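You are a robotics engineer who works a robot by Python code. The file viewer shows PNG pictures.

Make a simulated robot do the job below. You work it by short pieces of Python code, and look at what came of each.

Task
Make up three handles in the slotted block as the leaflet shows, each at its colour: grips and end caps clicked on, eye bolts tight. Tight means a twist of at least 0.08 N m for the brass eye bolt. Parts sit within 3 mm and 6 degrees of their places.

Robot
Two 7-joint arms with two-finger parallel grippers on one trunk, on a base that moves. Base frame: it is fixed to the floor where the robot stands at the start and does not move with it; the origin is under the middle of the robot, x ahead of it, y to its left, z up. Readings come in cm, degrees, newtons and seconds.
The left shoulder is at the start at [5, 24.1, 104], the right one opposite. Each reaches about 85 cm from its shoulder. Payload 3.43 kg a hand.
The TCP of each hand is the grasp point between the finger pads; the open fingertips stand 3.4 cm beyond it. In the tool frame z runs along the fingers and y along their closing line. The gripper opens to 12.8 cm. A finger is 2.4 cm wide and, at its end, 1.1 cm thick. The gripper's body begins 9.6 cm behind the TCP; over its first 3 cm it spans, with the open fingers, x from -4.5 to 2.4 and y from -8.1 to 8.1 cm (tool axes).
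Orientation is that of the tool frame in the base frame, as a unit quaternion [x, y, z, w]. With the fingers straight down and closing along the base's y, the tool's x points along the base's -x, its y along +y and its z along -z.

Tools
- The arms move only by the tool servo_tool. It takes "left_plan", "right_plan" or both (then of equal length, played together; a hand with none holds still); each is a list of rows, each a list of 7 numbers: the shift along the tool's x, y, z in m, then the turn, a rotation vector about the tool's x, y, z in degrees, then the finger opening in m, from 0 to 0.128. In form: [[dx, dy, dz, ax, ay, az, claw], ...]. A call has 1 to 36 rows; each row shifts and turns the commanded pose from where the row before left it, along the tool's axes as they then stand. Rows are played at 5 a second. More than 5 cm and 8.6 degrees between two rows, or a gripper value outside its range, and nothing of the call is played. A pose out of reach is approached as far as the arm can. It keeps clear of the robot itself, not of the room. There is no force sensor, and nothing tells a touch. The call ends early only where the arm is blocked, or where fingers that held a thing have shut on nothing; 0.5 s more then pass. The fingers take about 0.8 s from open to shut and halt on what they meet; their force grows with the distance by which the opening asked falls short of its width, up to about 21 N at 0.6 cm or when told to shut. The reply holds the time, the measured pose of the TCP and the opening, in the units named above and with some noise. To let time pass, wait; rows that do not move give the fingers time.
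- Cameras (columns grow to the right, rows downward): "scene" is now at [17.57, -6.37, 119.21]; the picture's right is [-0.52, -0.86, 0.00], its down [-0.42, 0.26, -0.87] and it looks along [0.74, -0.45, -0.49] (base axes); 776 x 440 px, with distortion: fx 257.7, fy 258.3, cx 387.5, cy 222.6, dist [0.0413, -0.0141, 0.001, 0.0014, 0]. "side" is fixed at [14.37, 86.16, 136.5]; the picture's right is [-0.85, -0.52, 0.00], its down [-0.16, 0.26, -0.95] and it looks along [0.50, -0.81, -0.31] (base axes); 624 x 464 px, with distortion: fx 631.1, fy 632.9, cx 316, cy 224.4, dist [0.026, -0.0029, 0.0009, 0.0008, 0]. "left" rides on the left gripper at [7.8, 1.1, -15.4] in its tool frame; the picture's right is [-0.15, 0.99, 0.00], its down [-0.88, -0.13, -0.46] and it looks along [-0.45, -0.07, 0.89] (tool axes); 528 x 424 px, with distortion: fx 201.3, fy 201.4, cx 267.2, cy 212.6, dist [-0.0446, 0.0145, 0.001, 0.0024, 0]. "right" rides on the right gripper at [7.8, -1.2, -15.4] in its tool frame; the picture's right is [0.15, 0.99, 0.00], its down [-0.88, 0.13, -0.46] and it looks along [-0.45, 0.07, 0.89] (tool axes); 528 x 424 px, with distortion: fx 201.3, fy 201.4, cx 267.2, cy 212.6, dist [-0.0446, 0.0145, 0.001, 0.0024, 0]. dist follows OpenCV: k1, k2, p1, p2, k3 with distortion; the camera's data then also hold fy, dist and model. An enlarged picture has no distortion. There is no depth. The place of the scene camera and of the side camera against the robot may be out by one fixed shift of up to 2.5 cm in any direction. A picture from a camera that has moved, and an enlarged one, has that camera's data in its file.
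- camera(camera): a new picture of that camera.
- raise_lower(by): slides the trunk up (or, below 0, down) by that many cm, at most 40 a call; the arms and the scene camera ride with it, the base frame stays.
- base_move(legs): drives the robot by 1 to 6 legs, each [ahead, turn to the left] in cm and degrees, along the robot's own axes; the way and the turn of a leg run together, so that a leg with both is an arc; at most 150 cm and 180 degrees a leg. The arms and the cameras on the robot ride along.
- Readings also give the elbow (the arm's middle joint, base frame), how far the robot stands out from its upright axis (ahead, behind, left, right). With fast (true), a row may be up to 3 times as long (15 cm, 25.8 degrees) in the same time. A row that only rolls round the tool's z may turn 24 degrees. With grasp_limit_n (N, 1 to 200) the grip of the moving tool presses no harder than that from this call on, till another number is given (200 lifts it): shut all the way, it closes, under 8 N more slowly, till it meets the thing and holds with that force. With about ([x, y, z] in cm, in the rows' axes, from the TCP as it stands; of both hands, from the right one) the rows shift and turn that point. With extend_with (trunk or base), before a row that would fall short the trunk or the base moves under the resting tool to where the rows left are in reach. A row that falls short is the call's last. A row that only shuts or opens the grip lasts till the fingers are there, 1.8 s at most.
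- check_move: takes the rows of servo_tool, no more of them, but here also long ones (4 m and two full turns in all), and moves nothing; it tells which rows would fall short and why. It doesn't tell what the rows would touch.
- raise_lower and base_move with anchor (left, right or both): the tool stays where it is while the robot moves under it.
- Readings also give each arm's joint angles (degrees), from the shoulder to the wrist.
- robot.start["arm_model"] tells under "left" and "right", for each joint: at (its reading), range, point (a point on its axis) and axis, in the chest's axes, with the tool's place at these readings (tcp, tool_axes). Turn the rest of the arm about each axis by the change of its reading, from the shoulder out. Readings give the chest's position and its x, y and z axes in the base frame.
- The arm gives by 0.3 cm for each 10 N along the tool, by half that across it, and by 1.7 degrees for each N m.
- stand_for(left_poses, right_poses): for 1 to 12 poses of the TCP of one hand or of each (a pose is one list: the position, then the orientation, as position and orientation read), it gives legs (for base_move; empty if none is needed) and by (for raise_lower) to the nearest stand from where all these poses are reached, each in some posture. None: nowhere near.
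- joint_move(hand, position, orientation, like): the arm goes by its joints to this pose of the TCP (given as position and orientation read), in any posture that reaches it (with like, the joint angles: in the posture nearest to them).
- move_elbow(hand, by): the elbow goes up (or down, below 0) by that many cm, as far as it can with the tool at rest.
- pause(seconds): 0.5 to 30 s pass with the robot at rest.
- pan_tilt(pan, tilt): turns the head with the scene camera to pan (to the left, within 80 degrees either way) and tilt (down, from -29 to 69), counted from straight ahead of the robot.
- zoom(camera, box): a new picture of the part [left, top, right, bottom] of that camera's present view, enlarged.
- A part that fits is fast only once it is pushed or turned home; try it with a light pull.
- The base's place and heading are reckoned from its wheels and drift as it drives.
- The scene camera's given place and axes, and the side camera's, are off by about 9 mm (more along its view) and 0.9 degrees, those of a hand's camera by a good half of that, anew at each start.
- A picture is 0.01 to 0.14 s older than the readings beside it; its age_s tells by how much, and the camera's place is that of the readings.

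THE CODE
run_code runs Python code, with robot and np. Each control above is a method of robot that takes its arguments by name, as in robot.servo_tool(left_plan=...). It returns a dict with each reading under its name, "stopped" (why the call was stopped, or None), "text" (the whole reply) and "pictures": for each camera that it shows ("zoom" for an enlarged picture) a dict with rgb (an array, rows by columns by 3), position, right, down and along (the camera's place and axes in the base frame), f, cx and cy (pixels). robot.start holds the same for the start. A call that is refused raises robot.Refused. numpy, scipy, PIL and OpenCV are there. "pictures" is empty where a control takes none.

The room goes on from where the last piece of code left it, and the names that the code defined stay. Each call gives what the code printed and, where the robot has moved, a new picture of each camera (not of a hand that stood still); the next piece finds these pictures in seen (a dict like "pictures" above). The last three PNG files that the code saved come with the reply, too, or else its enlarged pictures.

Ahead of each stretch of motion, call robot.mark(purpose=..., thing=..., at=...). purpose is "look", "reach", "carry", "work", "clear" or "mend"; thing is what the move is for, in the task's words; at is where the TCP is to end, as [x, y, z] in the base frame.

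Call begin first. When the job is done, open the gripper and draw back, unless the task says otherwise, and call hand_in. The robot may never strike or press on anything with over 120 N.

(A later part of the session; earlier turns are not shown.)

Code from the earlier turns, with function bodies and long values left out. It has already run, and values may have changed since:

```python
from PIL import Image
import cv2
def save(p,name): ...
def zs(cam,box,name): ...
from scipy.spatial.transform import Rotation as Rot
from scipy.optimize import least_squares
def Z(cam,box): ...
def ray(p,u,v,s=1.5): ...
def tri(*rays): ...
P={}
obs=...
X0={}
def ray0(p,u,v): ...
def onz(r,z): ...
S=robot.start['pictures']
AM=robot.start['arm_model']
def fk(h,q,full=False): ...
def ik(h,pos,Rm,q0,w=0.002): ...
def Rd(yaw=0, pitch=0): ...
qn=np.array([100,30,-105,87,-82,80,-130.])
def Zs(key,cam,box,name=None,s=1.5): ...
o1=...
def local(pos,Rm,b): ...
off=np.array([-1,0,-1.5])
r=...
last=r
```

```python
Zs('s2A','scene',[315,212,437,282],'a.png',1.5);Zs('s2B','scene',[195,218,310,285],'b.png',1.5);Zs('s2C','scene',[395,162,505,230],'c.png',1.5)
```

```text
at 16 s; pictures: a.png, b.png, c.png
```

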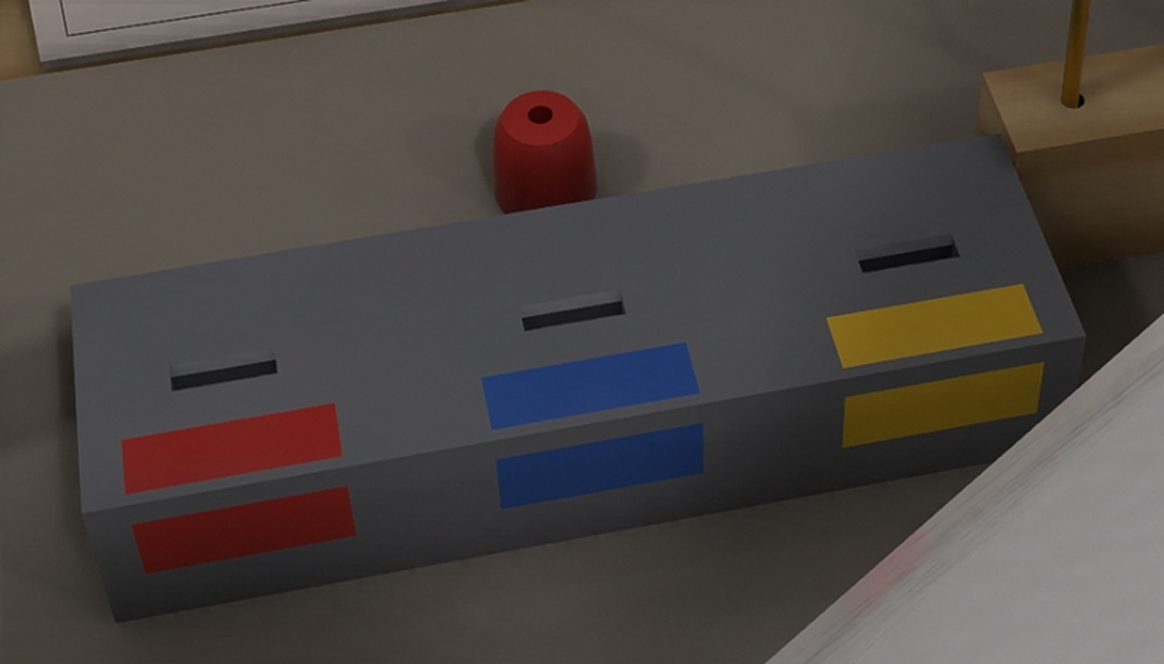

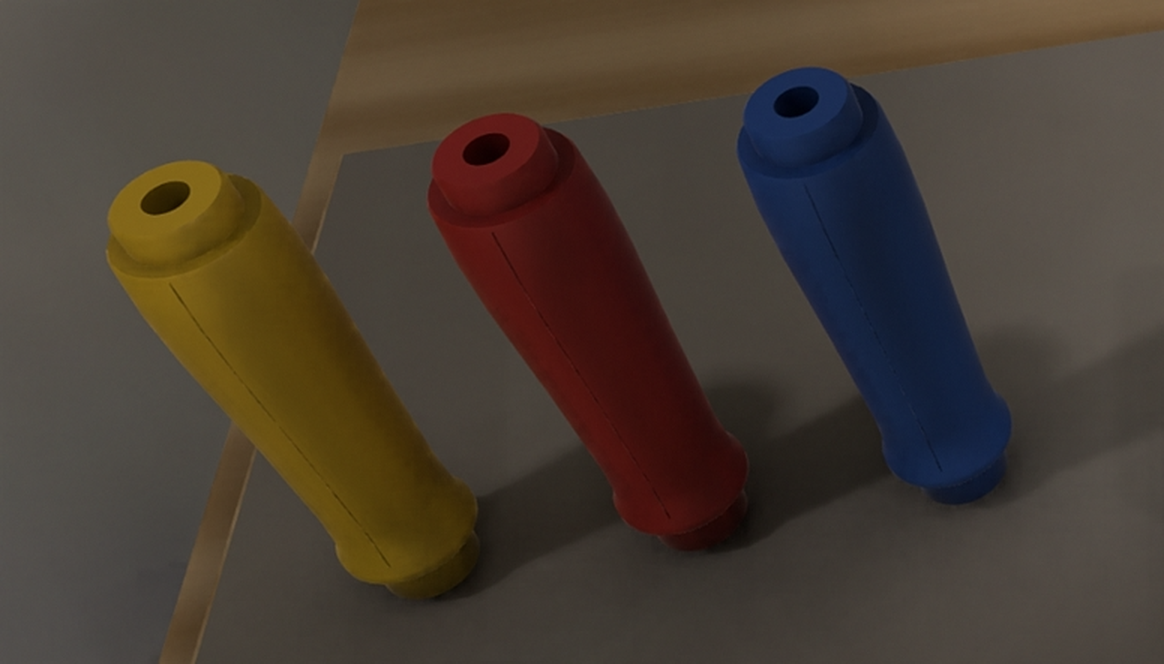

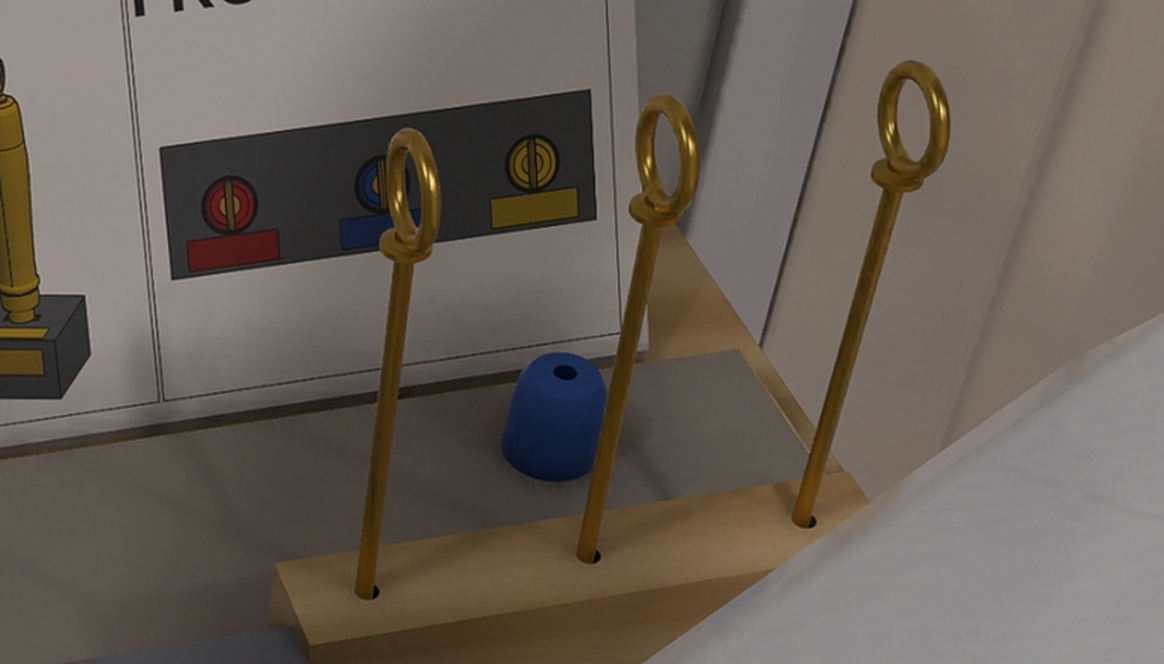

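```python
Zs('l2A','left',[108,128,200,202],'a.png',2);Zs('l2B','left',[40,70,145,178],'b.png',2);Zs('d2A','side',[243,252,345,328],'c.png',1.5)
```

```text
at 16 s; pictures: a.png, b.png, c.png
```

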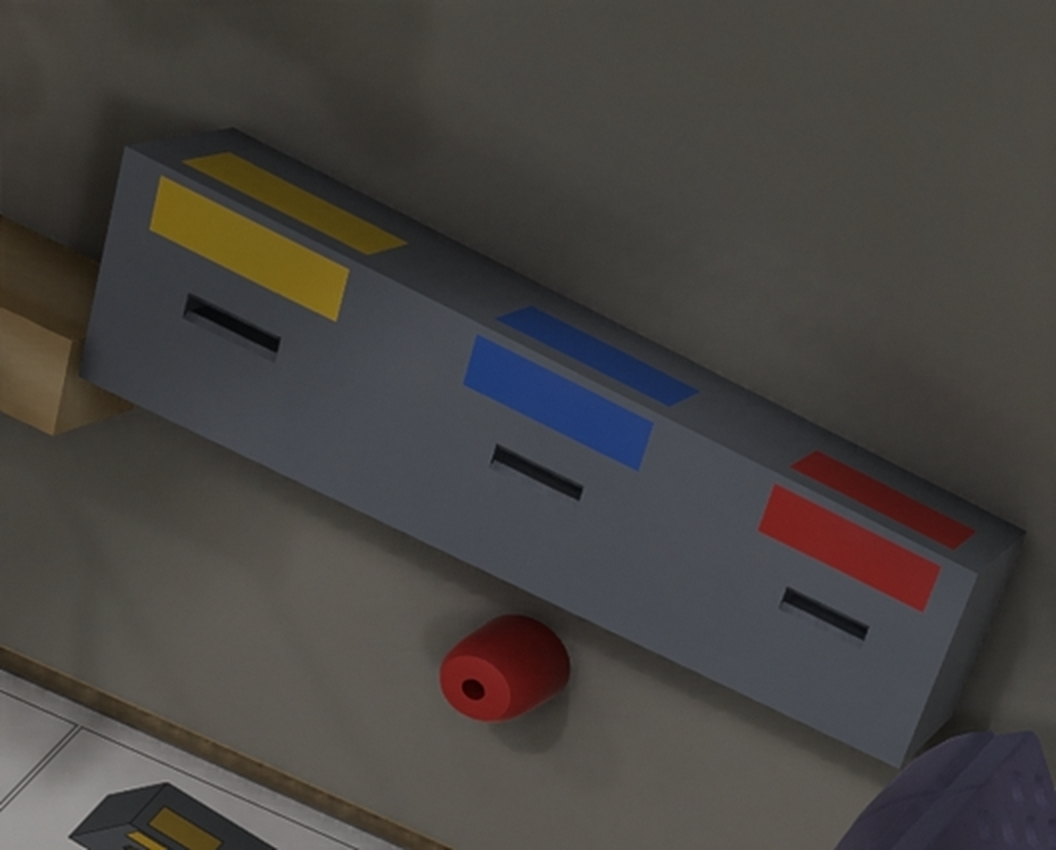

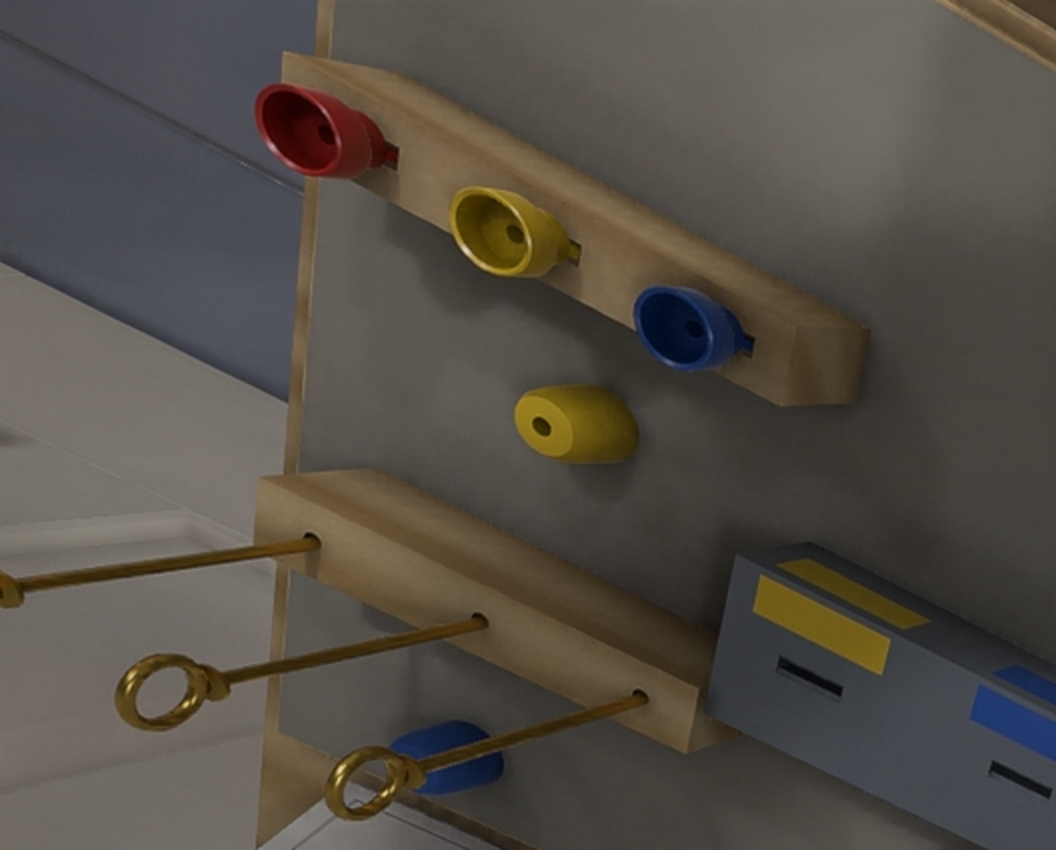

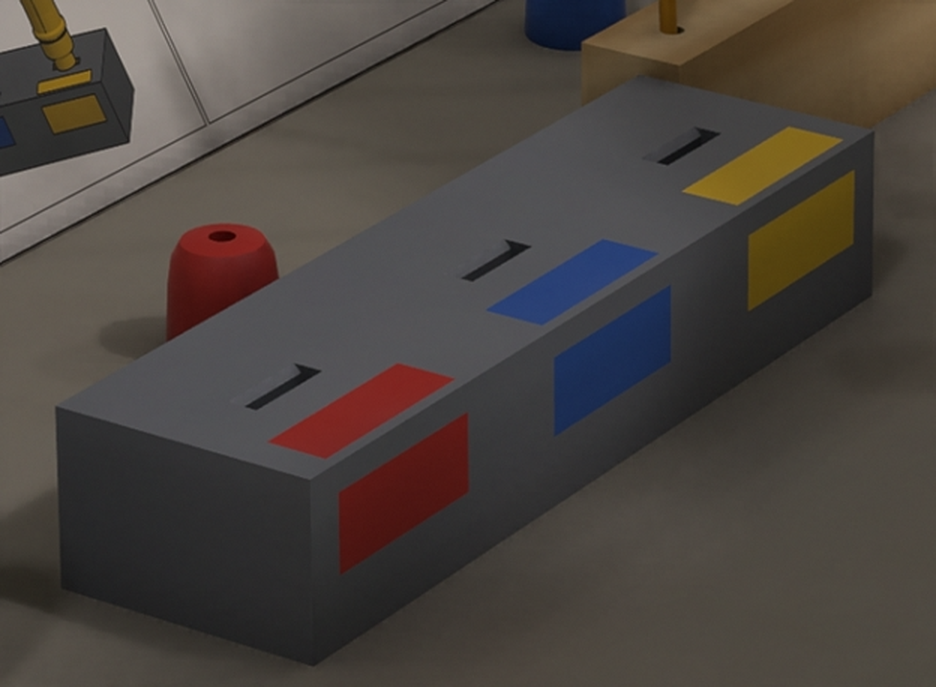

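```python
Zs('r2F','right',[170,160,360,240],'a.png',2);Zs('s2F','scene',[335,0,465,75],'b.png',1.5);Zs('d2F','side',[290,45,380,112],'c.png',1.5)
```

```text
at 16 s; pictures: a.png, b.png, c.png
```

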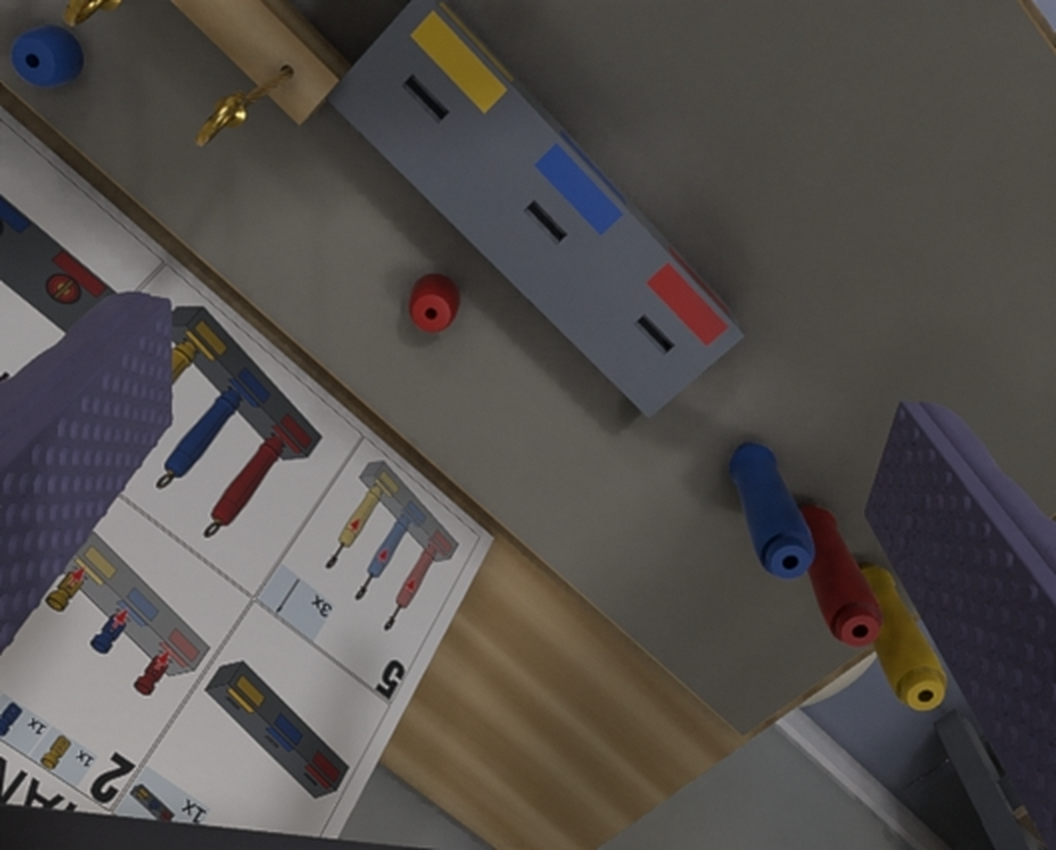

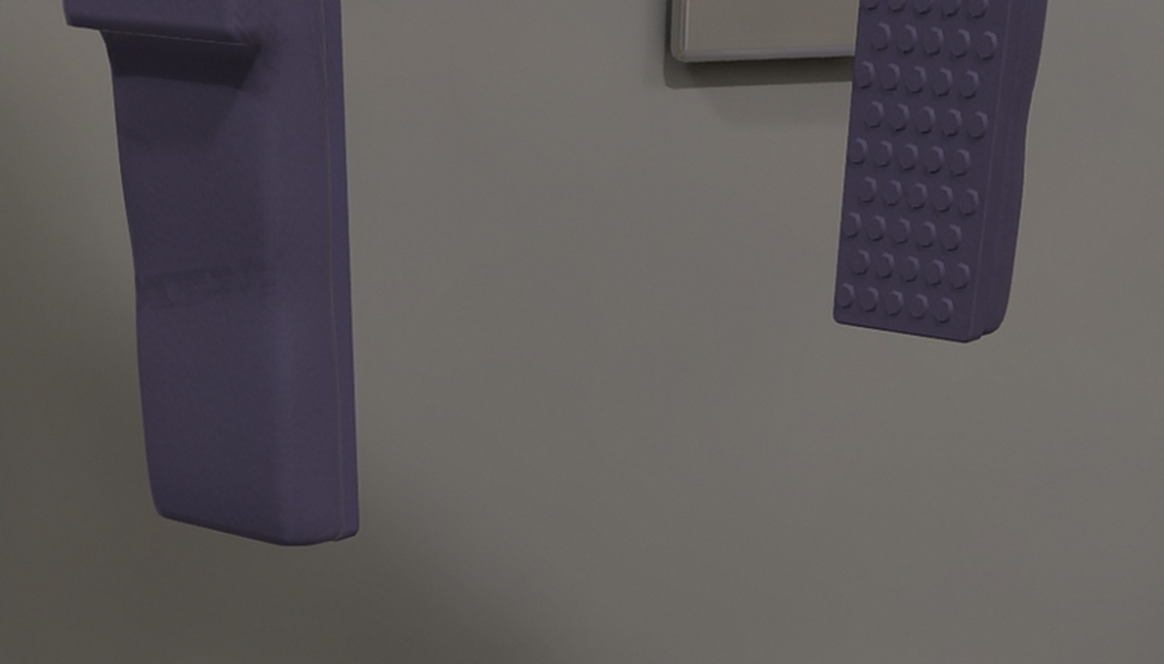

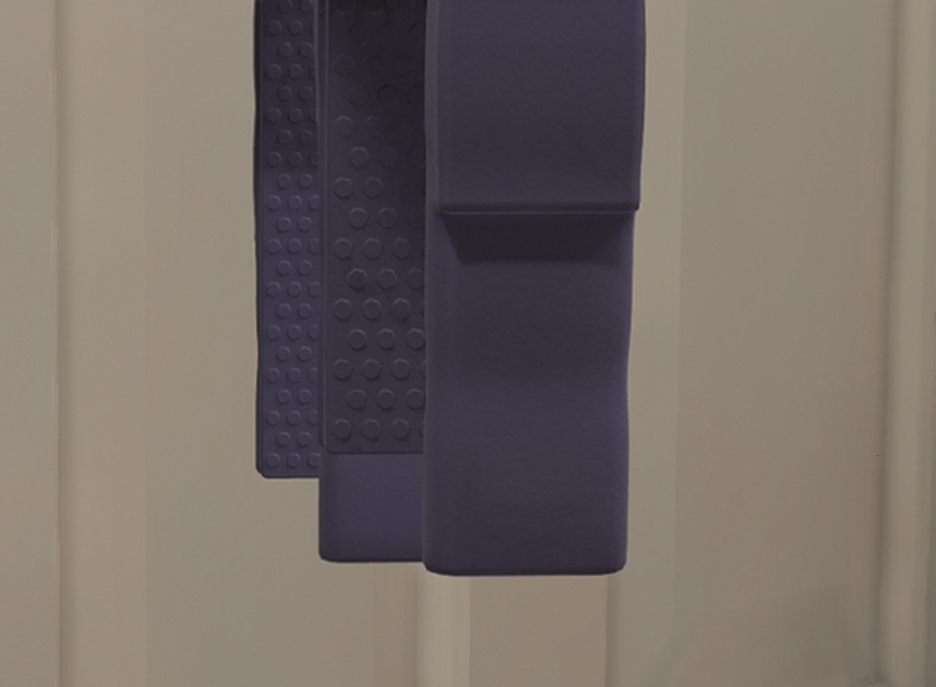

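```python
OBS=[]  # (pic, name, u, v, sigma) in native zoom px
def add(key,s,d,sig=1.0):
    for n,(u,v) in d.items(): OBS.append((key,n,(u+0.5)/s-0.5,(v+0.5)/s-0.5,sig))
def lab(pre,order,pts): return {pre+'_'+o:p for o,p in zip(order.split(),pts)}
for k in ['sA','sB','sC']: P[k].update(cam='scene',view='s0')
for k in ['dA','dB','dC','d2A','d2F']: P[k].update(cam='side',view='d')
for k in P:
    if 'view' not in P[k] and 'cam' in P[k]: P[k]['view']=k[:2]
for n,o in obs.items():
    for a,u,v in o:
        if not n.startswith('slot'): add(a,1.5,{n:(u,v)})
o1_='bl br fr fl';o2_='tl tr br bl';o3_='fr br bl fl'
add('s2A',1.5,{**lab('TR',o1_,[(122,440),(335,403),(341,456),(125,494)]),**lab('TB',o1_,[(482,377),(685,343),(699,393),(492,430)]),**lab('TY',o1_,[(827,317),(1024,284),(1042,332),(843,368)]),
 **lab('FR',o2_,[(133,524),(348,486),(356,535),(146,574)]),**lab('FB',o2_,[(497,460),(702,423),(703,471),(501,508)]),**lab('FY',o2_,[(845,398),(1044,362),(1038,412),(843,447)]),
 'blk_tlb':(70,286),'blk_tl':(82,513),'blk_bl':(117,623),'blk_tr':(1085,335),'blk_trb':(1001,135),'slotR':(223,371),'slotB':(573,311),'slotY':(908,254),'capR':(540,114),'hole1':(1073,101)})
add('r2A',2,{**lab('TY',o3_,[(346,99),(307,141),(434,272),(472,233)]),**lab('TB',o3_,[(556,323),(518,360),(631,479),(668,443)]),**lab('TR',o3_,[(745,526),(708,560),(809,667),(846,635)]),
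 'blk_tl':(874,650),'blk_tlb':(711,788),'blk_trb':(165,242),'blk_tr':(331,61),'slotY':(334,247),'slotB':(537,457),'slotR':(721,648),'capR':(343,611),'hole1':(98,202)})
add('r2B',2,{'sockR':(567,113),'sockY':(706,278),'sockB':(831,427),'capY':(581,454),'capB':(255,726),'hole3':(312,492),'hole2':(444,621),'hole1':(565,741),'floorR':(572,122),'floorY':(709,284),'floorB':(832,431),'rackc':(910,458),'br_bl':(581,805),'br_fl':(628,750),'rack_fr':(551,23),'mat_br':(90,637)})
add('r2C',2,{'gripB':(416,419),'gripR':(595,596),'gripY':(763,762)})
add('s2B',1.5,{'gripY':(165,198),'gripR':(486,149),'gripB':(796,102),'mat_bl':(343,155)})
add('s2C',1.5,{'capB':(565,372),'hole1':(367,593),'hole2':(588,556),'hole3':(804,522),'eye1':(413,190),'eye2':(667,155),'eye3':(913,120),'col1':(405,245),'col2':(655,208),'col3':(897,174),'br_bl':(275,564),'br_fl':(308,645),'mat_br':(740,349)})
add('l2A',2,{**lab('TY',o3_,[(161,176),(149,229),(337,322),(350,268)]),**lab('TB',o3_,[(478,335),(464,384),(640,470),(654,423)]),**lab('TR',o3_,[(775,484),(758,529),(923,612),(940,567)]),
 'blk_tr':(125,147),'blk_tl':(977,573),'blk_bl':(1026,531),'capR':(473,689),'slotY':(232,327),'slotB':(537,474),'slotR':(824,616)})
add('l2B',2,{'sockR':(299,130),'sockY':(491,232),'sockB':(674,328),'capY':(541,426),'hole3':(309,543),'hole2':(477,622),'hole1':(638,698),'eye2':(160,691),'eye1':(366,782),'floorR':(326,134),'floorY':(515,234),'floorB':(695,329),'rack_fr':(283,52),'br_bl':(687,754),'br_fl':(697,686)})
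add('d2A',1.5,{**lab('TR',o1_,[(268,441),(399,363),(454,379),(325,458)]),**lab('TB',o1_,[(486,310),(604,239),(658,253),(541,325)]),**lab('TY',o1_,[(681,191),(790,127),(843,139),(737,205)]),
 **lab('FR',o2_,[(339,493),(468,412),(468,490),(341,574)]),**lab('FB',o2_,[(554,358),(671,285),(671,361),(555,436)]),**lab('FY',o2_,[(748,236),(854,169),(853,243),(749,311)]),'blk_tlb':(55,407),'blk_tl':(311,480),'blk_bl':(313,666),'blk_tr':(874,131),'capR':(222,236),'hole1':(672,30)})
add('dC',1.5,{'eye1':(324,181),'eye2':(423,137),'eye3':(516,96),'col1':(324,227),'col2':(423,182),'col3':(516,139)})
add('sC',1.5,{**lab('TR',o1_,[(166,402),(374,348),(384,377),(175,432)]),**lab('TB',o1_,[(511,312),(698,264),(713,290),(525,340)]),**lab('TY',o1_,[(822,233),(992,188),(1011,212),(840,258)]),
 **lab('FR',o2_,[(184,464),(393,407),(408,471),(203,529)]),**lab('FB',o2_,[(533,370),(721,319),(731,380),(546,433)]),**lab('FY',o2_,[(847,286),(1018,239),(1024,300),(856,348)])})
add('l1A',2,{**lab('TY',o3_,[(630,335),(647,370),(767,320),(751,284)]),**lab('TB',o3_,[(838,248),(853,282),(977,230),(966,194)]),'sockR':(174,325),'sockY':(315,262),'sockB':(463,196),'capY':(410,396),'capB':(523,744),'capR':(977,464),'hole1':(631,518),'hole2':(497,572),'hole3':(368,625)})
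add('l1B',2,{'gripB':(610,459),'gripR':(787,389),'gripY':(973,315),**lab('TR',o3_,[(133,436),(143,470),(261,420),(254,386)]),'mat_bl':(904,518)})
add('r1A',2,{**lab('TY',o3_,[(457,428),(454,460),(571,446),(574,415)]),**lab('TB',o3_,[(655,405),(651,436),(767,422),(773,391)]),**lab('TR',o3_,[(857,381),(850,412),(967,398),(976,367)]),'sockB':(423,290),'capR':(641,594),'hole3':(118,605)})
add('r2F',2,{'#+-':(171,298),'#--':(172,422),'#++':(900,402),'#-+':(865,513)},1.0)
add('s2F',1.5,{'#--':(833,323),'#+-':(968,345),'#++':(360,536)},1.5)
add('d2F',1.5,{'#--':(260,478)},2)
def camR(p): return Rot.from_matrix(np.array([p['right'],p['down'],p['along']]).T).as_matrix()
rv=lambda v:Rot.from_rotvec(np.radians(v)).as_matrix()
# nominal hand-camera mount
def toolpose(rd,h='right'): return np.array(rd[h+'_position']),Rot.from_quat(rd[h+'_orientation']).as_matrix()
for p,rd in [(S['right'],robot.start),(P['r1A'],P['r1A']['read']),(P['r2A'],P['r2A']['read'])]:
    t,R=toolpose(rd);print(np.round(R.T@(p['position']-t),3).tolist(),np.round((R.T@camR(p)).T,4).tolist())
print(last['right_orientation'],type(last['right_orientation']))
```

```text
[7.858, -1.165, -15.332] [[0.1473, 0.9891, 0.0026], [-0.8794, 0.1322, -0.4573], [-0.4527, 0.0651, 0.8893]]
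[7.816, -1.165, -15.336] [[0.1458, 0.9893, 0.0011], [-0.8818, 0.1305, -0.4532], [-0.4485, 0.0651, 0.8914]]
[7.752, -1.226, -15.393] [[0.1453, 0.9894, -0.0013], [-0.8797, 0.1286, -0.4578], [-0.4528, 0.0677, 0.8891]]
[-0.31, 0.951, -0.001, 0.0] <class 'list'>
at 16 s; pictures: none, as the robot has not moved
```

```python
np.set_printoptions(precision=4,suppress=True,linewidth=160)
for p,rd in [(S['left'],robot.start),(P['l1A'],P['l1A']['read']),(P['l2A'],P['l2A']['read'])]:
    t,R=toolpose(rd,'left');print(p['position'],camR(p)[2],t,R.T@(p['position']-t), fk('left',rd['left_joint angles'])[0])
for p,rd in [(S['right'],robot.start),(P['r1A'],P['r1A']['read']),(P['r2A'],P['r2A']['read'])]:
    t,R=toolpose(rd);print(p['position'],camR(p)[2],t,R[2], fk('right',rd['right_joint angles'])[0],fk('right',rd['right_joint angles'])[1][2])
np.set_printoptions(precision=2,suppress=True,linewidth=160)
```

```text
[ 29.45   2.71 131.2 ] [-0.0006  0.4563 -0.8898] [ 37.31   1.54 115.89] [  7.86     1.1394 -15.3123] [37.2721  1.4685 11.859 ]
[ 57.62 -20.7  144.22] [-0.0002  0.4567 -0.8896] [ 64.97 -24.22 128.82] [  8.0562   1.1678 -15.4047] [37.336   1.4811 11.8869]
[ 51.     5.1  144.18] [-0.0012  0.4566 -0.8897] [ 58.15   8.72 128.97] [  7.9135   1.2952 -15.2076] [37.3073  1.4259 11.8596]
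[ 27.27 -37.88 126.7 ] [-0.0006  0.4576 -0.8892] [ 35.13 -36.7  111.37] [ 0.     0.002 -1.   ] [ 35.059  -36.7814   7.2744] [ 0.0005  0.0015 -1.    ]
[ 43.56 -58.84 139.63] [-0.0011  0.455  -0.8905] [ 51.4  -60.05 124.31] [-0.002   0.0003 -1.    ] [ 35.0786 -36.8074   7.2706] [-0.0001  0.0002 -1.    ]
[ 73.18 -28.82 139.61] [-0.0005  0.457  -0.8895] [ 78.73 -23.29 124.21] [ 0.0006 -0.0019 -1.    ] [ 35.0745 -36.734    7.2383] [-0.0001  0.0016 -1.    ]
at 16 s; pictures: none, as the robot has not moved
```

```python
MC_t=np.array([7.8,-1.17,-15.37]);MC_R=Rot.from_matrix(np.array([[0.146,0.9893,0.0],[-0.8803,0.130,-0.456],[-0.451,0.0665,0.890]]).T).as_matrix()
def tool_from_cam(c,R):
    Rt=R@MC_R.T;return c-Rt@MC_t,Rt
SOL={}
def campose(p,V):
    c=np.array(p['position'],float);R=camR(p) if 'R' not in p else p['R'];p['R']=R
    v=p['view'];cam=p['cam'];tool=None
    n=V.get('v'+v,np.zeros(6))
    c=c+n[:3];R=rv(n[3:])@R
    if cam in('left','right'):
        if v[1:]=='1':
            e=V['ep1'];Re=rv([0,0,e[2]]);b=np.array([28.8,-14.4,0]);c=Re@(c-b)+b+np.r_[e[:2],0];R=Re@R
        tool=tool_from_cam(c,R)
        m=V['m'+cam];c=c+R@m[:3];R=R@rv(m[3:])
    return c,R,tool
def proj(p,cR,X):
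    x=(np.asarray(X)-cR[0])@cR[1];return np.stack([p['f']*x[...,0]/x[...,2]+p['cx'],p['f']*x[...,1]/x[...,2]+p['cy']],-1)
def cray(p,u,v,s=1):
    c,R,_=campose(p,SOL);u=(u+0.5)/s-0.5;v=(v+0.5)/s-0.5
    d=R@np.array([(u-p['cx'])/p['f'],(v-p['cy'])/p['f'],1]);return c,d/np.linalg.norm(d)
TOOLVIEW={'r2F':'r2A','s2F':'r2A','d2F':'r2A'}
def BA(verbose=True):
    V={};pri={}
    def var(k,x0,sig=None):
        V[k]=np.array(SOL.get(k,x0),float)
        if sig is not None: pri[k]=(np.array(x0,float),np.array(sig,float))
    var('mleft',[0]*6,[.35]*3+[.35]*3);var('mright',[0]*6,[.35]*3+[.35]*3);var('ep1',[0]*3,[.5,.5,1]);var('fing',[1.1,0.05,3.38],[.1,.08,.04])
    for k,n,u,v,s in OBS:
        p=P[k]
        if 'v'+p['view'] not in V: var('v'+p['view'],[0]*6,[.04]*3+[.08]*3 if p['cam'] in('left','right') else [2]*3+[1.5]*3)
    for k,n,u,v,s in OBS:
        if n[0]!='#' and n not in V:
            if n in SOL: var(n,SOL[n])
            else:
                rs=[(cray(P[a],uu,vv) if SOL else ray(P[a],uu,vv,1)) for a,m,uu,vv,_ in OBS if m==n];var(n,tri(*rs)[0])
    keys=list(V);idx=np.cumsum([0]+[len(V[k]) for k in keys])
    groups=[[k for k in keys if k[0]=='T'],[k for k in keys if k in('blk_tl','blk_tr','blk_tlb','blk_trb','slotR','slotB','slotY')],['capR','capB','capY'],['gripR','gripB','gripY'],['sockR','sockB','sockY'],['blk_bl','rackb']]
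    def res(x,split=False):
        W={k:x[idx[i]:idx[i+1]] for i,k in enumerate(keys)};C={}
        for k in set(o[0] for o in OBS)|set(TOOLVIEW.values()):
            v=P[k]['view']
            if v not in C: C[v]=campose(P[k],W)
        out=[]
        for k,n,u,v,s in OBS:
            p=P[k]
            if n[0]=='#':
                t,Rt=C[P[TOOLVIEW.get(k,k)]['view']][2];f=W['fing'];g=p['read']['right_finger_gap']/2
                X=t+Rt@np.array([f[0]*(1 if n[1]=='+' else -1),(g+f[1])*(1 if n[2]=='+' else -1),f[2]])
            else: X=W[n]
            out.append((proj(p,C[p['view']],X)-(u,v))/(s*0.6))
        if split: return np.array(out)
        out=list(np.ravel(out))
        for k,(m,s) in pri.items(): out+=list((W[k]-m)/s)
        for g in groups:
            z=np.array([W[k][2] for k in g]);out+=list((z-z.mean())/0.01)
        return np.array(out)
    s=least_squares(res,np.concatenate([V[k] for k in keys]),loss='soft_l1',f_scale=2,max_nfev=25,x_scale='jac')
    SOL.update({k:s.x[idx[i]:idx[i+1]] for i,k in enumerate(keys)})
    e=res(s.x,True);print('rms',np.sqrt((e**2).mean()),s.nfev)
    for o,ee in zip(OBS,e):
        if np.abs(ee).max()>3: print('  out',o[:2],ee)
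    sd=np.sqrt(np.diag(np.linalg.pinv(s.jac.T@s.jac)))
    if verbose:
        for i,k in enumerate(keys):
            if k[0] not in 'TF': print(k,SOL[k],sd[idx[i]:idx[i+1]])
import time;t0=time.time();BA();print(time.time()-t0)
```

```text
rms 1.6026848470320862 25
  out ('dC', 'blk_tr') [0.15 3.7 ]
  out ('s2A', 'FY_tr') [10.6  -3.96]
  out ('r2B', 'mat_br') [-5.27  0.66]
  out ('s2C', 'hole3') [-1.55 -3.1 ]
  out ('s2C', 'mat_br') [ -0.37 -15.1 ]
  out ('l2B', 'eye1') [1.14 3.17]
  out ('d2A', 'FY_bl') [-3.16  4.28]
  out ('dC', 'eye3') [ 2.42 -3.31]
  out ('dC', 'col1') [-3.12  1.92]
  out ('dC', 'col3') [ 1.27 -3.09]
  out ('sC', 'FY_tr') [ 9.59 -0.41]
  out ('l1B', 'mat_bl') [ -7.23 -19.97]
  out ('r1A', 'sockB') [3.49 0.23]
  out ('r1A', 'hole3') [-3.    0.83]
mleft [-0.01  0.37 -0.01 -0.05 -0.09 -0.39] [0.22 0.2  0.24 0.13 0.11 0.13]
mright [ 0.16  0.16 -0.1  -0.02  0.02  0.02] [0.05 0.11 0.21 0.12 0.13 0.08]
ep1 [ 0.34 -0.1  -0.24] [0.2  0.24 0.13]
fing [1.16 0.11 3.02] [0.01 0.04 0.24]
vs0 [ 0.28 -0.08 -0.03  0.09 -0.02 -0.01] [0.35 0.18 0.3  0.05 0.1  0.13]
vd [-0.39 -0.3   0.19  0.13  0.27 -0.18] [0.44 0.64 0.3  0.04 0.09 0.12]
vs2 [-0.49  0.08 -0.12  0.12  0.11  0.19] [0.21 0.1  0.27 0.06 0.1  0.12]
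vr2 [ 0.12 -0.01  0.56 -0.12 -0.07  0.04] [0.09 0.04 0.23 0.09 0.08 0.08]
vl2 [ 0.02  0.02  0.09 -0.1  -0.06  0.15] [0.04 0.04 0.07 0.09 0.08 0.11]
vl1 [ 0.03  0.   -0.02 -0.08  0.06 -0.2 ] [0.04 0.04 0.04 0.08 0.08 0.13]
vr1 [ 0.   -0.01  0.06  0.2  -0.33 -0.04] [0.04 0.04 0.06 0.11 0.16 0.08]
sockB [ 71.4  -32.89  85.04] [0.12 0.09 0.41]
sockY [ 71.26 -38.88  85.04] [0.12 0.12 0.41]
sockR [ 71.13 -44.88  85.04] [0.12 0.15 0.41]
capY [ 78.6  -39.37  81.2 ] [0.12 0.13 0.42]
capB [ 95.52 -42.9   81.19] [0.18 0.16 0.42]
capR [ 91.26 -19.87  81.19] [0.16 0.08 0.42]
gripY [85.43 12.83 90.95] [0.15 0.21 0.38]
gripR [85.3   6.84 90.96] [0.14 0.18 0.38]
gripB [85.17  0.85 90.96] [0.14 0.15 0.38]
hole1 [ 86.49 -33.3   83.19] [0.14 0.1  0.42]
hole2 [ 86.36 -39.32  83.21] [0.14 0.13 0.42]
hole3 [ 86.24 -45.33  83.23] [0.14 0.16 0.42]
rackc [ 69.95 -30.36  82.71] [0.12 0.09 0.42]
rackb [ 69.98 -30.4   78.23] [0.13 0.09 0.44]
blk_tl [79.7  -7.05 82.68] [0.13 0.11 0.42]
blk_bl [79.71 -7.04 78.21] [0.13 0.11 0.44]
blk_tlb [86.72 -7.2  82.67] [0.15 0.12 0.42]
blk_tr [ 79.2  -31.04  82.69] [0.12 0.09 0.42]
blk_trb [ 86.14 -31.26  82.68] [0.14 0.1  0.42]
slotR [ 83.12 -10.6   82.69] [0.13 0.1  0.42]
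slotB [ 82.92 -19.13  82.7 ] [0.13 0.08 0.42]
slotY [ 82.76 -27.65  82.7 ] [0.13 0.08 0.42]
floorR [ 71.17 -45.02  83.79] [0.13 0.16 0.42]
floorY [ 71.28 -38.9   83.91] [0.12 0.13 0.42]
floorB [ 71.43 -32.92  83.84] [0.12 0.1  0.42]
br_bl [ 88.   -31.31  83.17] [0.15 0.1  0.42]
br_fl [ 84.94 -31.2   83.29] [0.15 0.1  0.42]
rack_fr [ 69.63 -47.45  82.58] [0.13 0.18 0.43]
mat_br [ 98.41 -50.42  78.79] [0.57 0.53 1.13]
mat_bl [97.01 15.67 80.72] [3.44 1.87 3.18]
eye1 [ 86.73 -33.06  95.6 ] [0.14 0.1  0.36]
eye2 [ 86.61 -39.1   95.61] [0.14 0.13 0.36]
eye3 [ 86.35 -44.95  95.77] [0.17 0.18 0.37]
col1 [ 86.88 -33.11  93.97] [0.15 0.1  0.37]
col2 [ 86.64 -39.05  94.1 ] [0.14 0.14 0.37]
col3 [ 86.38 -44.98  94.24] [0.16 0.18 0.37]
12.737337589263916
at 16 s; pictures: none, as the robot has not moved
```

```python
import scipy.optimize as so
def least_squares(f,x0,**k):
    if k.get('loss')=='soft_l1': return so.least_squares(f,x0,method='lm',xtol=1e-6,ftol=1e-6)
    return so.least_squares(f,x0,**k)
t0=time.time();BA();print(time.time()-t0)
```

```text
rms 0.6017474363116119 4
mleft [ 0.22  0.6   0.72  0.41 -0.12 -0.39] [0.2  0.12 0.15 0.11 0.09 0.1 ]
mright [ 0.12 -0.06  0.11 -0.25  0.13  0.05] [0.04 0.04 0.11 0.09 0.1  0.07]
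ep1 [ 0.09  0.11 -0.44] [0.17 0.21 0.1 ]
fing [1.17 0.14 3.37] [0.01 0.03 0.04]
vs0 [-0.23 -0.11 -1.02  0.31 -0.2   0.16] [0.31 0.16 0.12 0.04 0.09 0.11]
vd [-0.36  0.19 -0.8   0.18  0.14 -0.35] [0.39 0.57 0.16 0.04 0.08 0.11]
vs2 [-0.97  0.07 -1.1   0.39 -0.17  0.29] [0.18 0.09 0.08 0.05 0.09 0.11]
vr2 [-0.01 -0.02 -0.   -0.03 -0.01  0.04] [0.04 0.04 0.04 0.06 0.07 0.07]
vl2 [0.01 0.02 0.02 0.09 0.01 0.02] [0.04 0.04 0.04 0.07 0.07 0.07]
vl1 [-0.01 -0.   -0.02 -0.07  0.09 -0.  ] [0.04 0.04 0.04 0.07 0.07 0.07]
vr1 [ 0.01  0.    0.01  0.01 -0.03 -0.03] [0.04 0.04 0.04 0.06 0.07 0.07]
sockB [ 71.26 -32.71  83.99] [0.08 0.08 0.2 ]
sockY [ 71.12 -38.72  84.  ] [0.09 0.1  0.2 ]
sockR [ 70.97 -44.72  84.  ] [0.09 0.13 0.2 ]
capY [ 78.41 -39.13  80.24] [0.08 0.11 0.22]
capB [ 95.35 -42.64  80.25] [0.14 0.13 0.22]
capR [ 91.14 -19.6   80.25] [0.12 0.07 0.22]
gripY [85.31 13.21 90.09] [0.11 0.19 0.17]
gripR [85.18  7.18 90.09] [0.11 0.16 0.17]
gripB [85.04  1.16 90.09] [0.1  0.14 0.17]
hole1 [ 86.34 -33.07  82.22] [0.1  0.09 0.21]
hole2 [ 86.2  -39.08  82.25] [0.1  0.11 0.21]
hole3 [ 86.1  -45.13  82.22] [0.1  0.13 0.21]
rackc [ 69.82 -30.17  81.66] [0.09 0.07 0.22]
rackb [ 69.81 -30.15  77.24] [0.09 0.08 0.24]
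blk_tl [79.58 -6.75 81.74] [0.09 0.1  0.21]
blk_bl [79.61 -6.74 77.24] [0.1  0.1  0.24]
blk_tlb [86.61 -6.9  81.74] [0.11 0.1  0.21]
blk_tr [ 79.03 -30.78  81.74] [0.08 0.08 0.21]
blk_trb [ 85.99 -31.02  81.74] [0.1  0.08 0.21]
slotR [ 82.99 -10.31  81.74] [0.1  0.09 0.21]
slotB [ 82.79 -18.87  81.74] [0.09 0.07 0.21]
slotY [ 82.61 -27.4   81.74] [0.09 0.07 0.21]
floorR [ 71.  -44.8  82.9] [0.09 0.14 0.23]
floorY [ 71.12 -38.69  82.98] [0.09 0.11 0.23]
floorB [ 71.28 -32.71  82.88] [0.09 0.09 0.23]
br_bl [ 87.88 -31.08  82.2 ] [0.11 0.08 0.22]
br_fl [ 84.84 -30.99  82.27] [0.1  0.08 0.22]
rack_fr [ 69.45 -47.21  81.73] [0.1  0.15 0.24]
mat_br [ 98.21 -50.19  77.36] [0.17 0.18 0.26]
mat_bl [99.58 17.57 77.48] [0.24 0.24 0.3 ]
eye1 [ 86.59 -32.89  94.62] [0.09 0.08 0.15]
eye2 [ 86.46 -38.94  94.62] [0.1  0.11 0.15]
eye3 [ 86.33 -44.96  94.62] [0.1  0.14 0.16]
col1 [ 86.59 -32.89  93.09] [0.1  0.09 0.16]
col2 [ 86.49 -38.96  93.09] [0.1  0.11 0.16]
col3 [ 86.32 -44.97  93.12] [0.11 0.14 0.16]
2.546579122543335
at 16 s; pictures: none, as the robot has not moved
```

```python
from scipy.spatial.transform import Slerp
CMD={}
YAW0=-1.3
def brief(r):
    t,R=toolpose(r);yaw=np.degrees(np.arctan2(-R[0,1],R[1,1]))
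    print('t',r['t'],'pos',t,'cmd',CMD.get('p'),'yaw %.1f'%yaw,'tilt',np.degrees(R[:2,2]),'gap',r['right_finger_gap'],'q',r['right_joint angles'],'chest',r['chest position'],'STOP' if r['stopped'] else '',r['stopped'] or '')
def mkrows(wps,start=None):
    # wps: list of (pos,yaw,gap_cm); returns rows
    p,y=(CMD['p'],CMD['yaw']) if start is None else start;rows=[]
    for (p2,y2,g) in wps:
        R=Rd(y);d=R.T@(np.array(p2)-p)/100
        rows.append([float(d[0]),float(d[1]),float(d[2]),0.,0.,float(-(y2-y)),float(g)/100]);p,y=np.array(p2,float),y2
    return rows
def play(wps,**k):
    global last
    r=robot.servo_tool(right_plan=mkrows(wps),**k);last=r
    if r['stopped']:
        print(r['text']);t,R=toolpose(r);y=np.degrees(np.arctan2(-R[0,1],R[1,1]));y+=360*round((wps[-1][1]-y)/360)
        CMD.update(p=t,yaw=y,g=wps[-1][2]);brief(r);raise RuntimeError('stopped')
    CMD.update(p=np.array(wps[-1][0],float),yaw=wps[-1][1],g=wps[-1][2]);brief(r);return r
def path(pts,yaw=None,g=None,step=3.0,rad=3.0,n=None,yawspan=(0,1),gspan=(0,0.6)):
    # smooth path from the commanded pose through pts with rounded corners and eased speed
    Q=[CMD['p']]+[np.array(p,float) for p in pts];D=[Q[0]]
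    rads=rad if np.ndim(rad) else [rad]*len(pts)
    for i in range(1,len(Q)-1):
        a,b=Q[i-1]-Q[i],Q[i+1]-Q[i];la,lb=np.linalg.norm(a),np.linalg.norm(b)
        A=Q[i]+a/la*min(rads[i-1],la*(1 if i==1 else .5));B=Q[i]+b/lb*min(rads[i-1],lb*(1 if i==len(Q)-2 else .5))
        D+=[(1-t)**2*A+2*t*(1-t)*Q[i]+t*t*B for t in np.linspace(0,1,12)]
    D=np.array(D+[Q[-1]]);s=np.r_[0,np.cumsum(np.linalg.norm(np.diff(D,axis=0),axis=1)+1e-9)]
    y0,g0=CMD['yaw'],CMD['g'];yaw=y0 if yaw is None else yaw;g=g0 if g is None else g
    if n is None: n=int(max(np.ceil(s[-1]/step)+2,np.ceil(abs(yaw-y0)/8.3/(yawspan[1]-yawspan[0]))))
    w=np.minimum(np.minimum(np.arange(n)+1,n-np.arange(n)),3.);u=np.cumsum(w)/w.sum();tt=(np.arange(n)+1)/n
    fy=np.clip((tt-yawspan[0])/(yawspan[1]-yawspan[0]),0,1);fg=np.clip((tt-gspan[0])/(gspan[1]-gspan[0]),0,1)
    return [(np.array([np.interp(ui*s[-1],s,D[:,j]) for j in range(3)]),y0+(yaw-y0)*a,g0+(g-g0)*b) for ui,a,b in zip(u,fy,fg)]
def mark(purpose,thing,at): robot.mark(purpose=purpose,thing=thing,at=[round(float(x),1) for x in at])
sk=SOL['sockR']
mark('reach','red socket (tang piece)',[sk[0],sk[1],85.7])
tgt=np.array([sk[0]+1,sk[1]+3,105.])
r=robot.joint_move(hand='right',position=tgt.tolist(),orientation=Rot.from_matrix(Rd(YAW0)).as_quat().tolist(),like=[95,118,-92,127,-95,90,-135]);last=r
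CMD.update(p=tgt,yaw=YAW0,g=12.8);brief(r);print(r['text'])
```

```text
t 19.6 pos [ 71.84 -41.75 105.  ] cmd [ 71.97 -41.72 105.  ] yaw -1.4 tilt [-0.   -0.23] gap 12.8 q [78.1, 123.4, -57.3, 130.0, -70.2, 102.9, -132.0] chest [28.81, -14.38, 116.9]  
t: 19.6
left_position: [58.16, 8.73, 128.96]
left_orientation: [-0.312, 0.95, -0.001, 0.0]
left_finger_gap: 12.83
left_joint angles: [133.6, 7.4, -83.2, 67.0, -51.6, 115.2, -108.6]
left_elbow: [35.43, 22.52, 138.44]
right_position: [71.84, -41.75, 105.0]
right_orientation: [0.012, 1.0, -0.002, 0.0]
right_finger_gap: 12.8
right_joint angles: [78.1, 123.4, -57.3, 130.0, -70.2, 102.9, -132.0]
right_elbow: [50.68, -61.78, 121.35]
trunk travel left (down, up): [-34.1, 6.0]
robot x, y, heading: [28.74, -14.84, 36.1]
stands out: [41.8, 28.0, 32.6, 57.4]
chest position: [28.81, -14.38, 116.9]
chest axes: [[0.8074, 0.59, 0.0], [-0.59, 0.8074, 0.0001], [0.0001, 0.0, 1.0]]
head pan, tilt: [-50.0, 44.9]
at 20 s; pictures: scene, right, side
```

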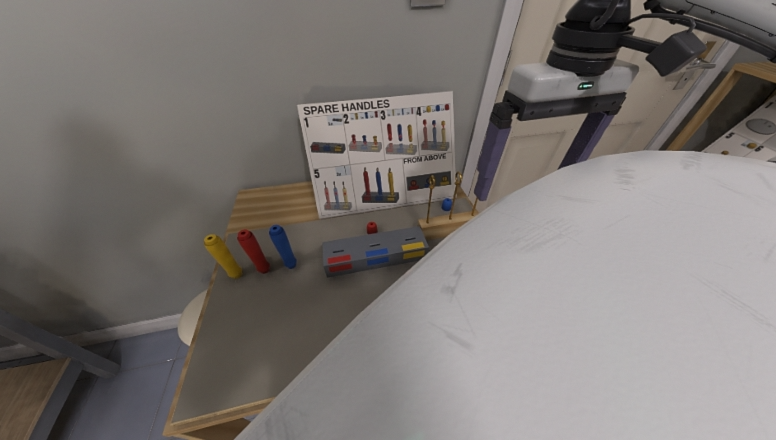

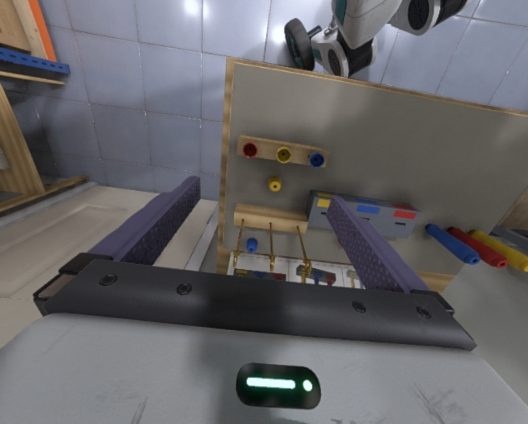

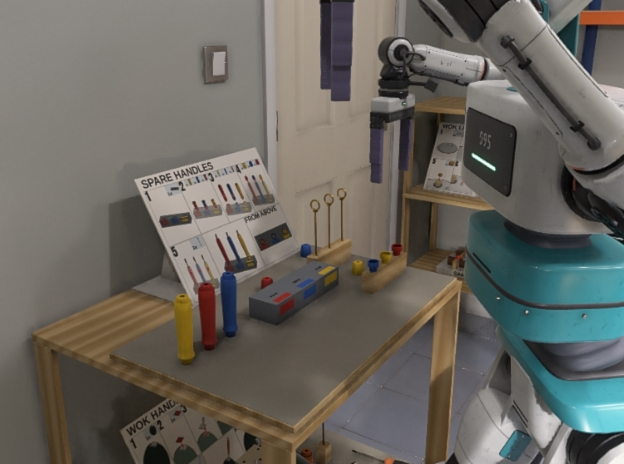

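```python
from scipy.ndimage import map_coordinates,gaussian_filter,gaussian_filter1d
from PIL import ImageDraw
VIEW={'scene':'s2','side':'d','left':'l2','right':'r3'}
def full(cam):
    p=robot.camera(camera=cam)['pictures'][cam];p.update(cam=cam,view=VIEW[cam]);return p
def look(cam,X,half,key=None):
    # enlarged picture about the point X, half-height 'half' cm
    p=full(cam);c,R,_=campose(p,SOL);x=(np.asarray(X,float)-c)@R
    K=np.array([[p['f'],0,p['cx']],[0,p['fy'],p['cy']],[0,0,1]])
    u,v=cv2.projectPoints(x[None],np.zeros(3),np.zeros(3),K,np.array(p['dist']))[0].ravel()
    H,W=p['rgb'].shape[:2];h=p['f']*half/x[2];h=max(h,H/16);w=h*W/H
    box=[max(0,u-w),max(0,v-h),min(W,u+w),min(H,v+h)]
    q=Z(cam,[int(round(b)) for b in box]);q.update(cam=cam,view=VIEW[cam],read={k:v for k,v in last.items() if k!='pictures'},cmd=dict(CMD))
    if key: P[key]=q
    return q
def samp(p,X):
    if 'sm' not in p: p['sm']=gaussian_filter(p['rgb'].astype(np.float32),(0.7,0.7,0))
    uv=proj(p,campose(p,SOL),X)
    return np.stack([map_coordinates(p['sm'][...,i],[uv[...,1],uv[...,0]],order=1,mode='nearest') for i in range(3)],-1)
def gradprof(p,X,N,rng,ds=0.01):
    s=np.arange(-rng,rng+1e-6,ds);I=samp(p,X[:,None,:]+s[None,:,None]*N[:,None,:])
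    return s,np.linalg.norm(gaussian_filter1d(I,1.5,axis=1,order=1),axis=2)
def fitshift(p,X,N,rng=0.3,B=np.eye(3)[:2]):
    s,G=gradprof(p,X,N,rng*1.5);G=np.sqrt(G)
    g=np.arange(-rng,rng+1e-6,0.01);a,b=np.meshgrid(g,g,indexing='ij');sc=np.zeros_like(a)
    for i in range(len(X)): sc+=np.interp(a*(N[i]@B[0])+b*(N[i]@B[1]),s,G[i])
    i,j=np.unravel_index(sc.argmax(),sc.shape);return g[i]*B[0]+g[j]*B[1],sc.max()/np.median(sc)
def circ(C,r,n=72,a0=0,a1=360):
    a=np.radians(np.linspace(a0,a1,n,endpoint=False));N=np.c_[np.cos(a),np.sin(a),0*a];return np.asarray(C)+r*N,N
def fitcirc(p,C,rs,rng=0.3):
    XN=[circ(C,r) for r in rs];d,q=fitshift(p,np.vstack([x for x,n in XN]),np.vstack([n for x,n in XN]),rng);return C+d,q
def quadXN(Q):
    X=[];N=[]
    for i in range(4):
        a,b=Q[i],Q[(i+1)%4];t=(b-a)/np.linalg.norm(b-a)
        for f in np.linspace(.1,.9,15): X.append(a+f*(b-a));N.append([-t[1],t[0],0])
    return np.array(X),np.array(N)
def draw(p,curves,name=None,s=None,col=(0,255,0)):
    s=s or (2 if p['cam'] in('left','right') else 1.5)
    im=Image.fromarray(p['rgb']);im=im.resize((int(im.width*s),int(im.height*s)),Image.LANCZOS);d=ImageDraw.Draw(im);cR=campose(p,SOL)
    for X in curves:
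        uv=(proj(p,cR,np.atleast_2d(X))+0.5)*s-0.5
        for u,v in uv: d.ellipse([u-1,v-1,u+1,v+1],fill=col)
    if name: im.save(name)
    return im
for n in ['sockY','sockB','capY','capB']:
    X,N=circ(SOL[n],0.9);s,G=gradprof(P['r2B'],X,N,0.8);m=np.sqrt(G).mean(0)
    print(n,[(round(0.9+s[i],2),round(float(m[i]),1)) for i in range(1,len(s)-1) if m[i]>m[i-1] and m[i]>m[i+1] and m[i]>1.2])
X,N=circ(SOL['gripY'],0.9);s,G=gradprof(P['r2C'],X,N,0.8);m=np.sqrt(G).mean(0)
print([(round(0.9+s[i],2),round(float(m[i]),1)) for i in range(1,len(s)-1) if m[i]>m[i-1] and m[i]>m[i+1] and m[i]>1.2])
p=look('right',(SOL['sockY']*2+SOL['capY'])/3,7,'r3A');draw(p,[circ(SOL[n],1.25,24)[0] for n in ['sockR','sockY','sockB']]+[SOL['capY']],'a.png')
p=look('right',SOL['slotB'],9,'r3B');draw(p,[SOL[n] for n in SOL if n[0]=='T'],'b.png')
t,R=toolpose(last);p=look('side',t+R[:,2]*3,5,'d3F');draw(p,[t+R@[a*1.17,b*6.54,3.37] for a in(1,-1) for b in(1,-1)],'c.png')
```

```text
sockY [(np.float64(0.14), 1.7), (np.float64(0.37), 1.6), (np.float64(1.12), 2.8), (np.float64(1.34), 2.1)]
sockB [(np.float64(0.23), 1.5), (np.float64(1.1), 2.2), (np.float64(1.33), 1.8)]
capY [(np.float64(0.33), 3.3), (np.float64(1.06), 2.0), (np.float64(1.25), 1.4)]
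capB [(np.float64(0.32), 2.2)]
[(np.float64(0.44), 3.5), (np.float64(1.02), 2.2)]
at 20 s; pictures: a.png, b.png, c.png
```

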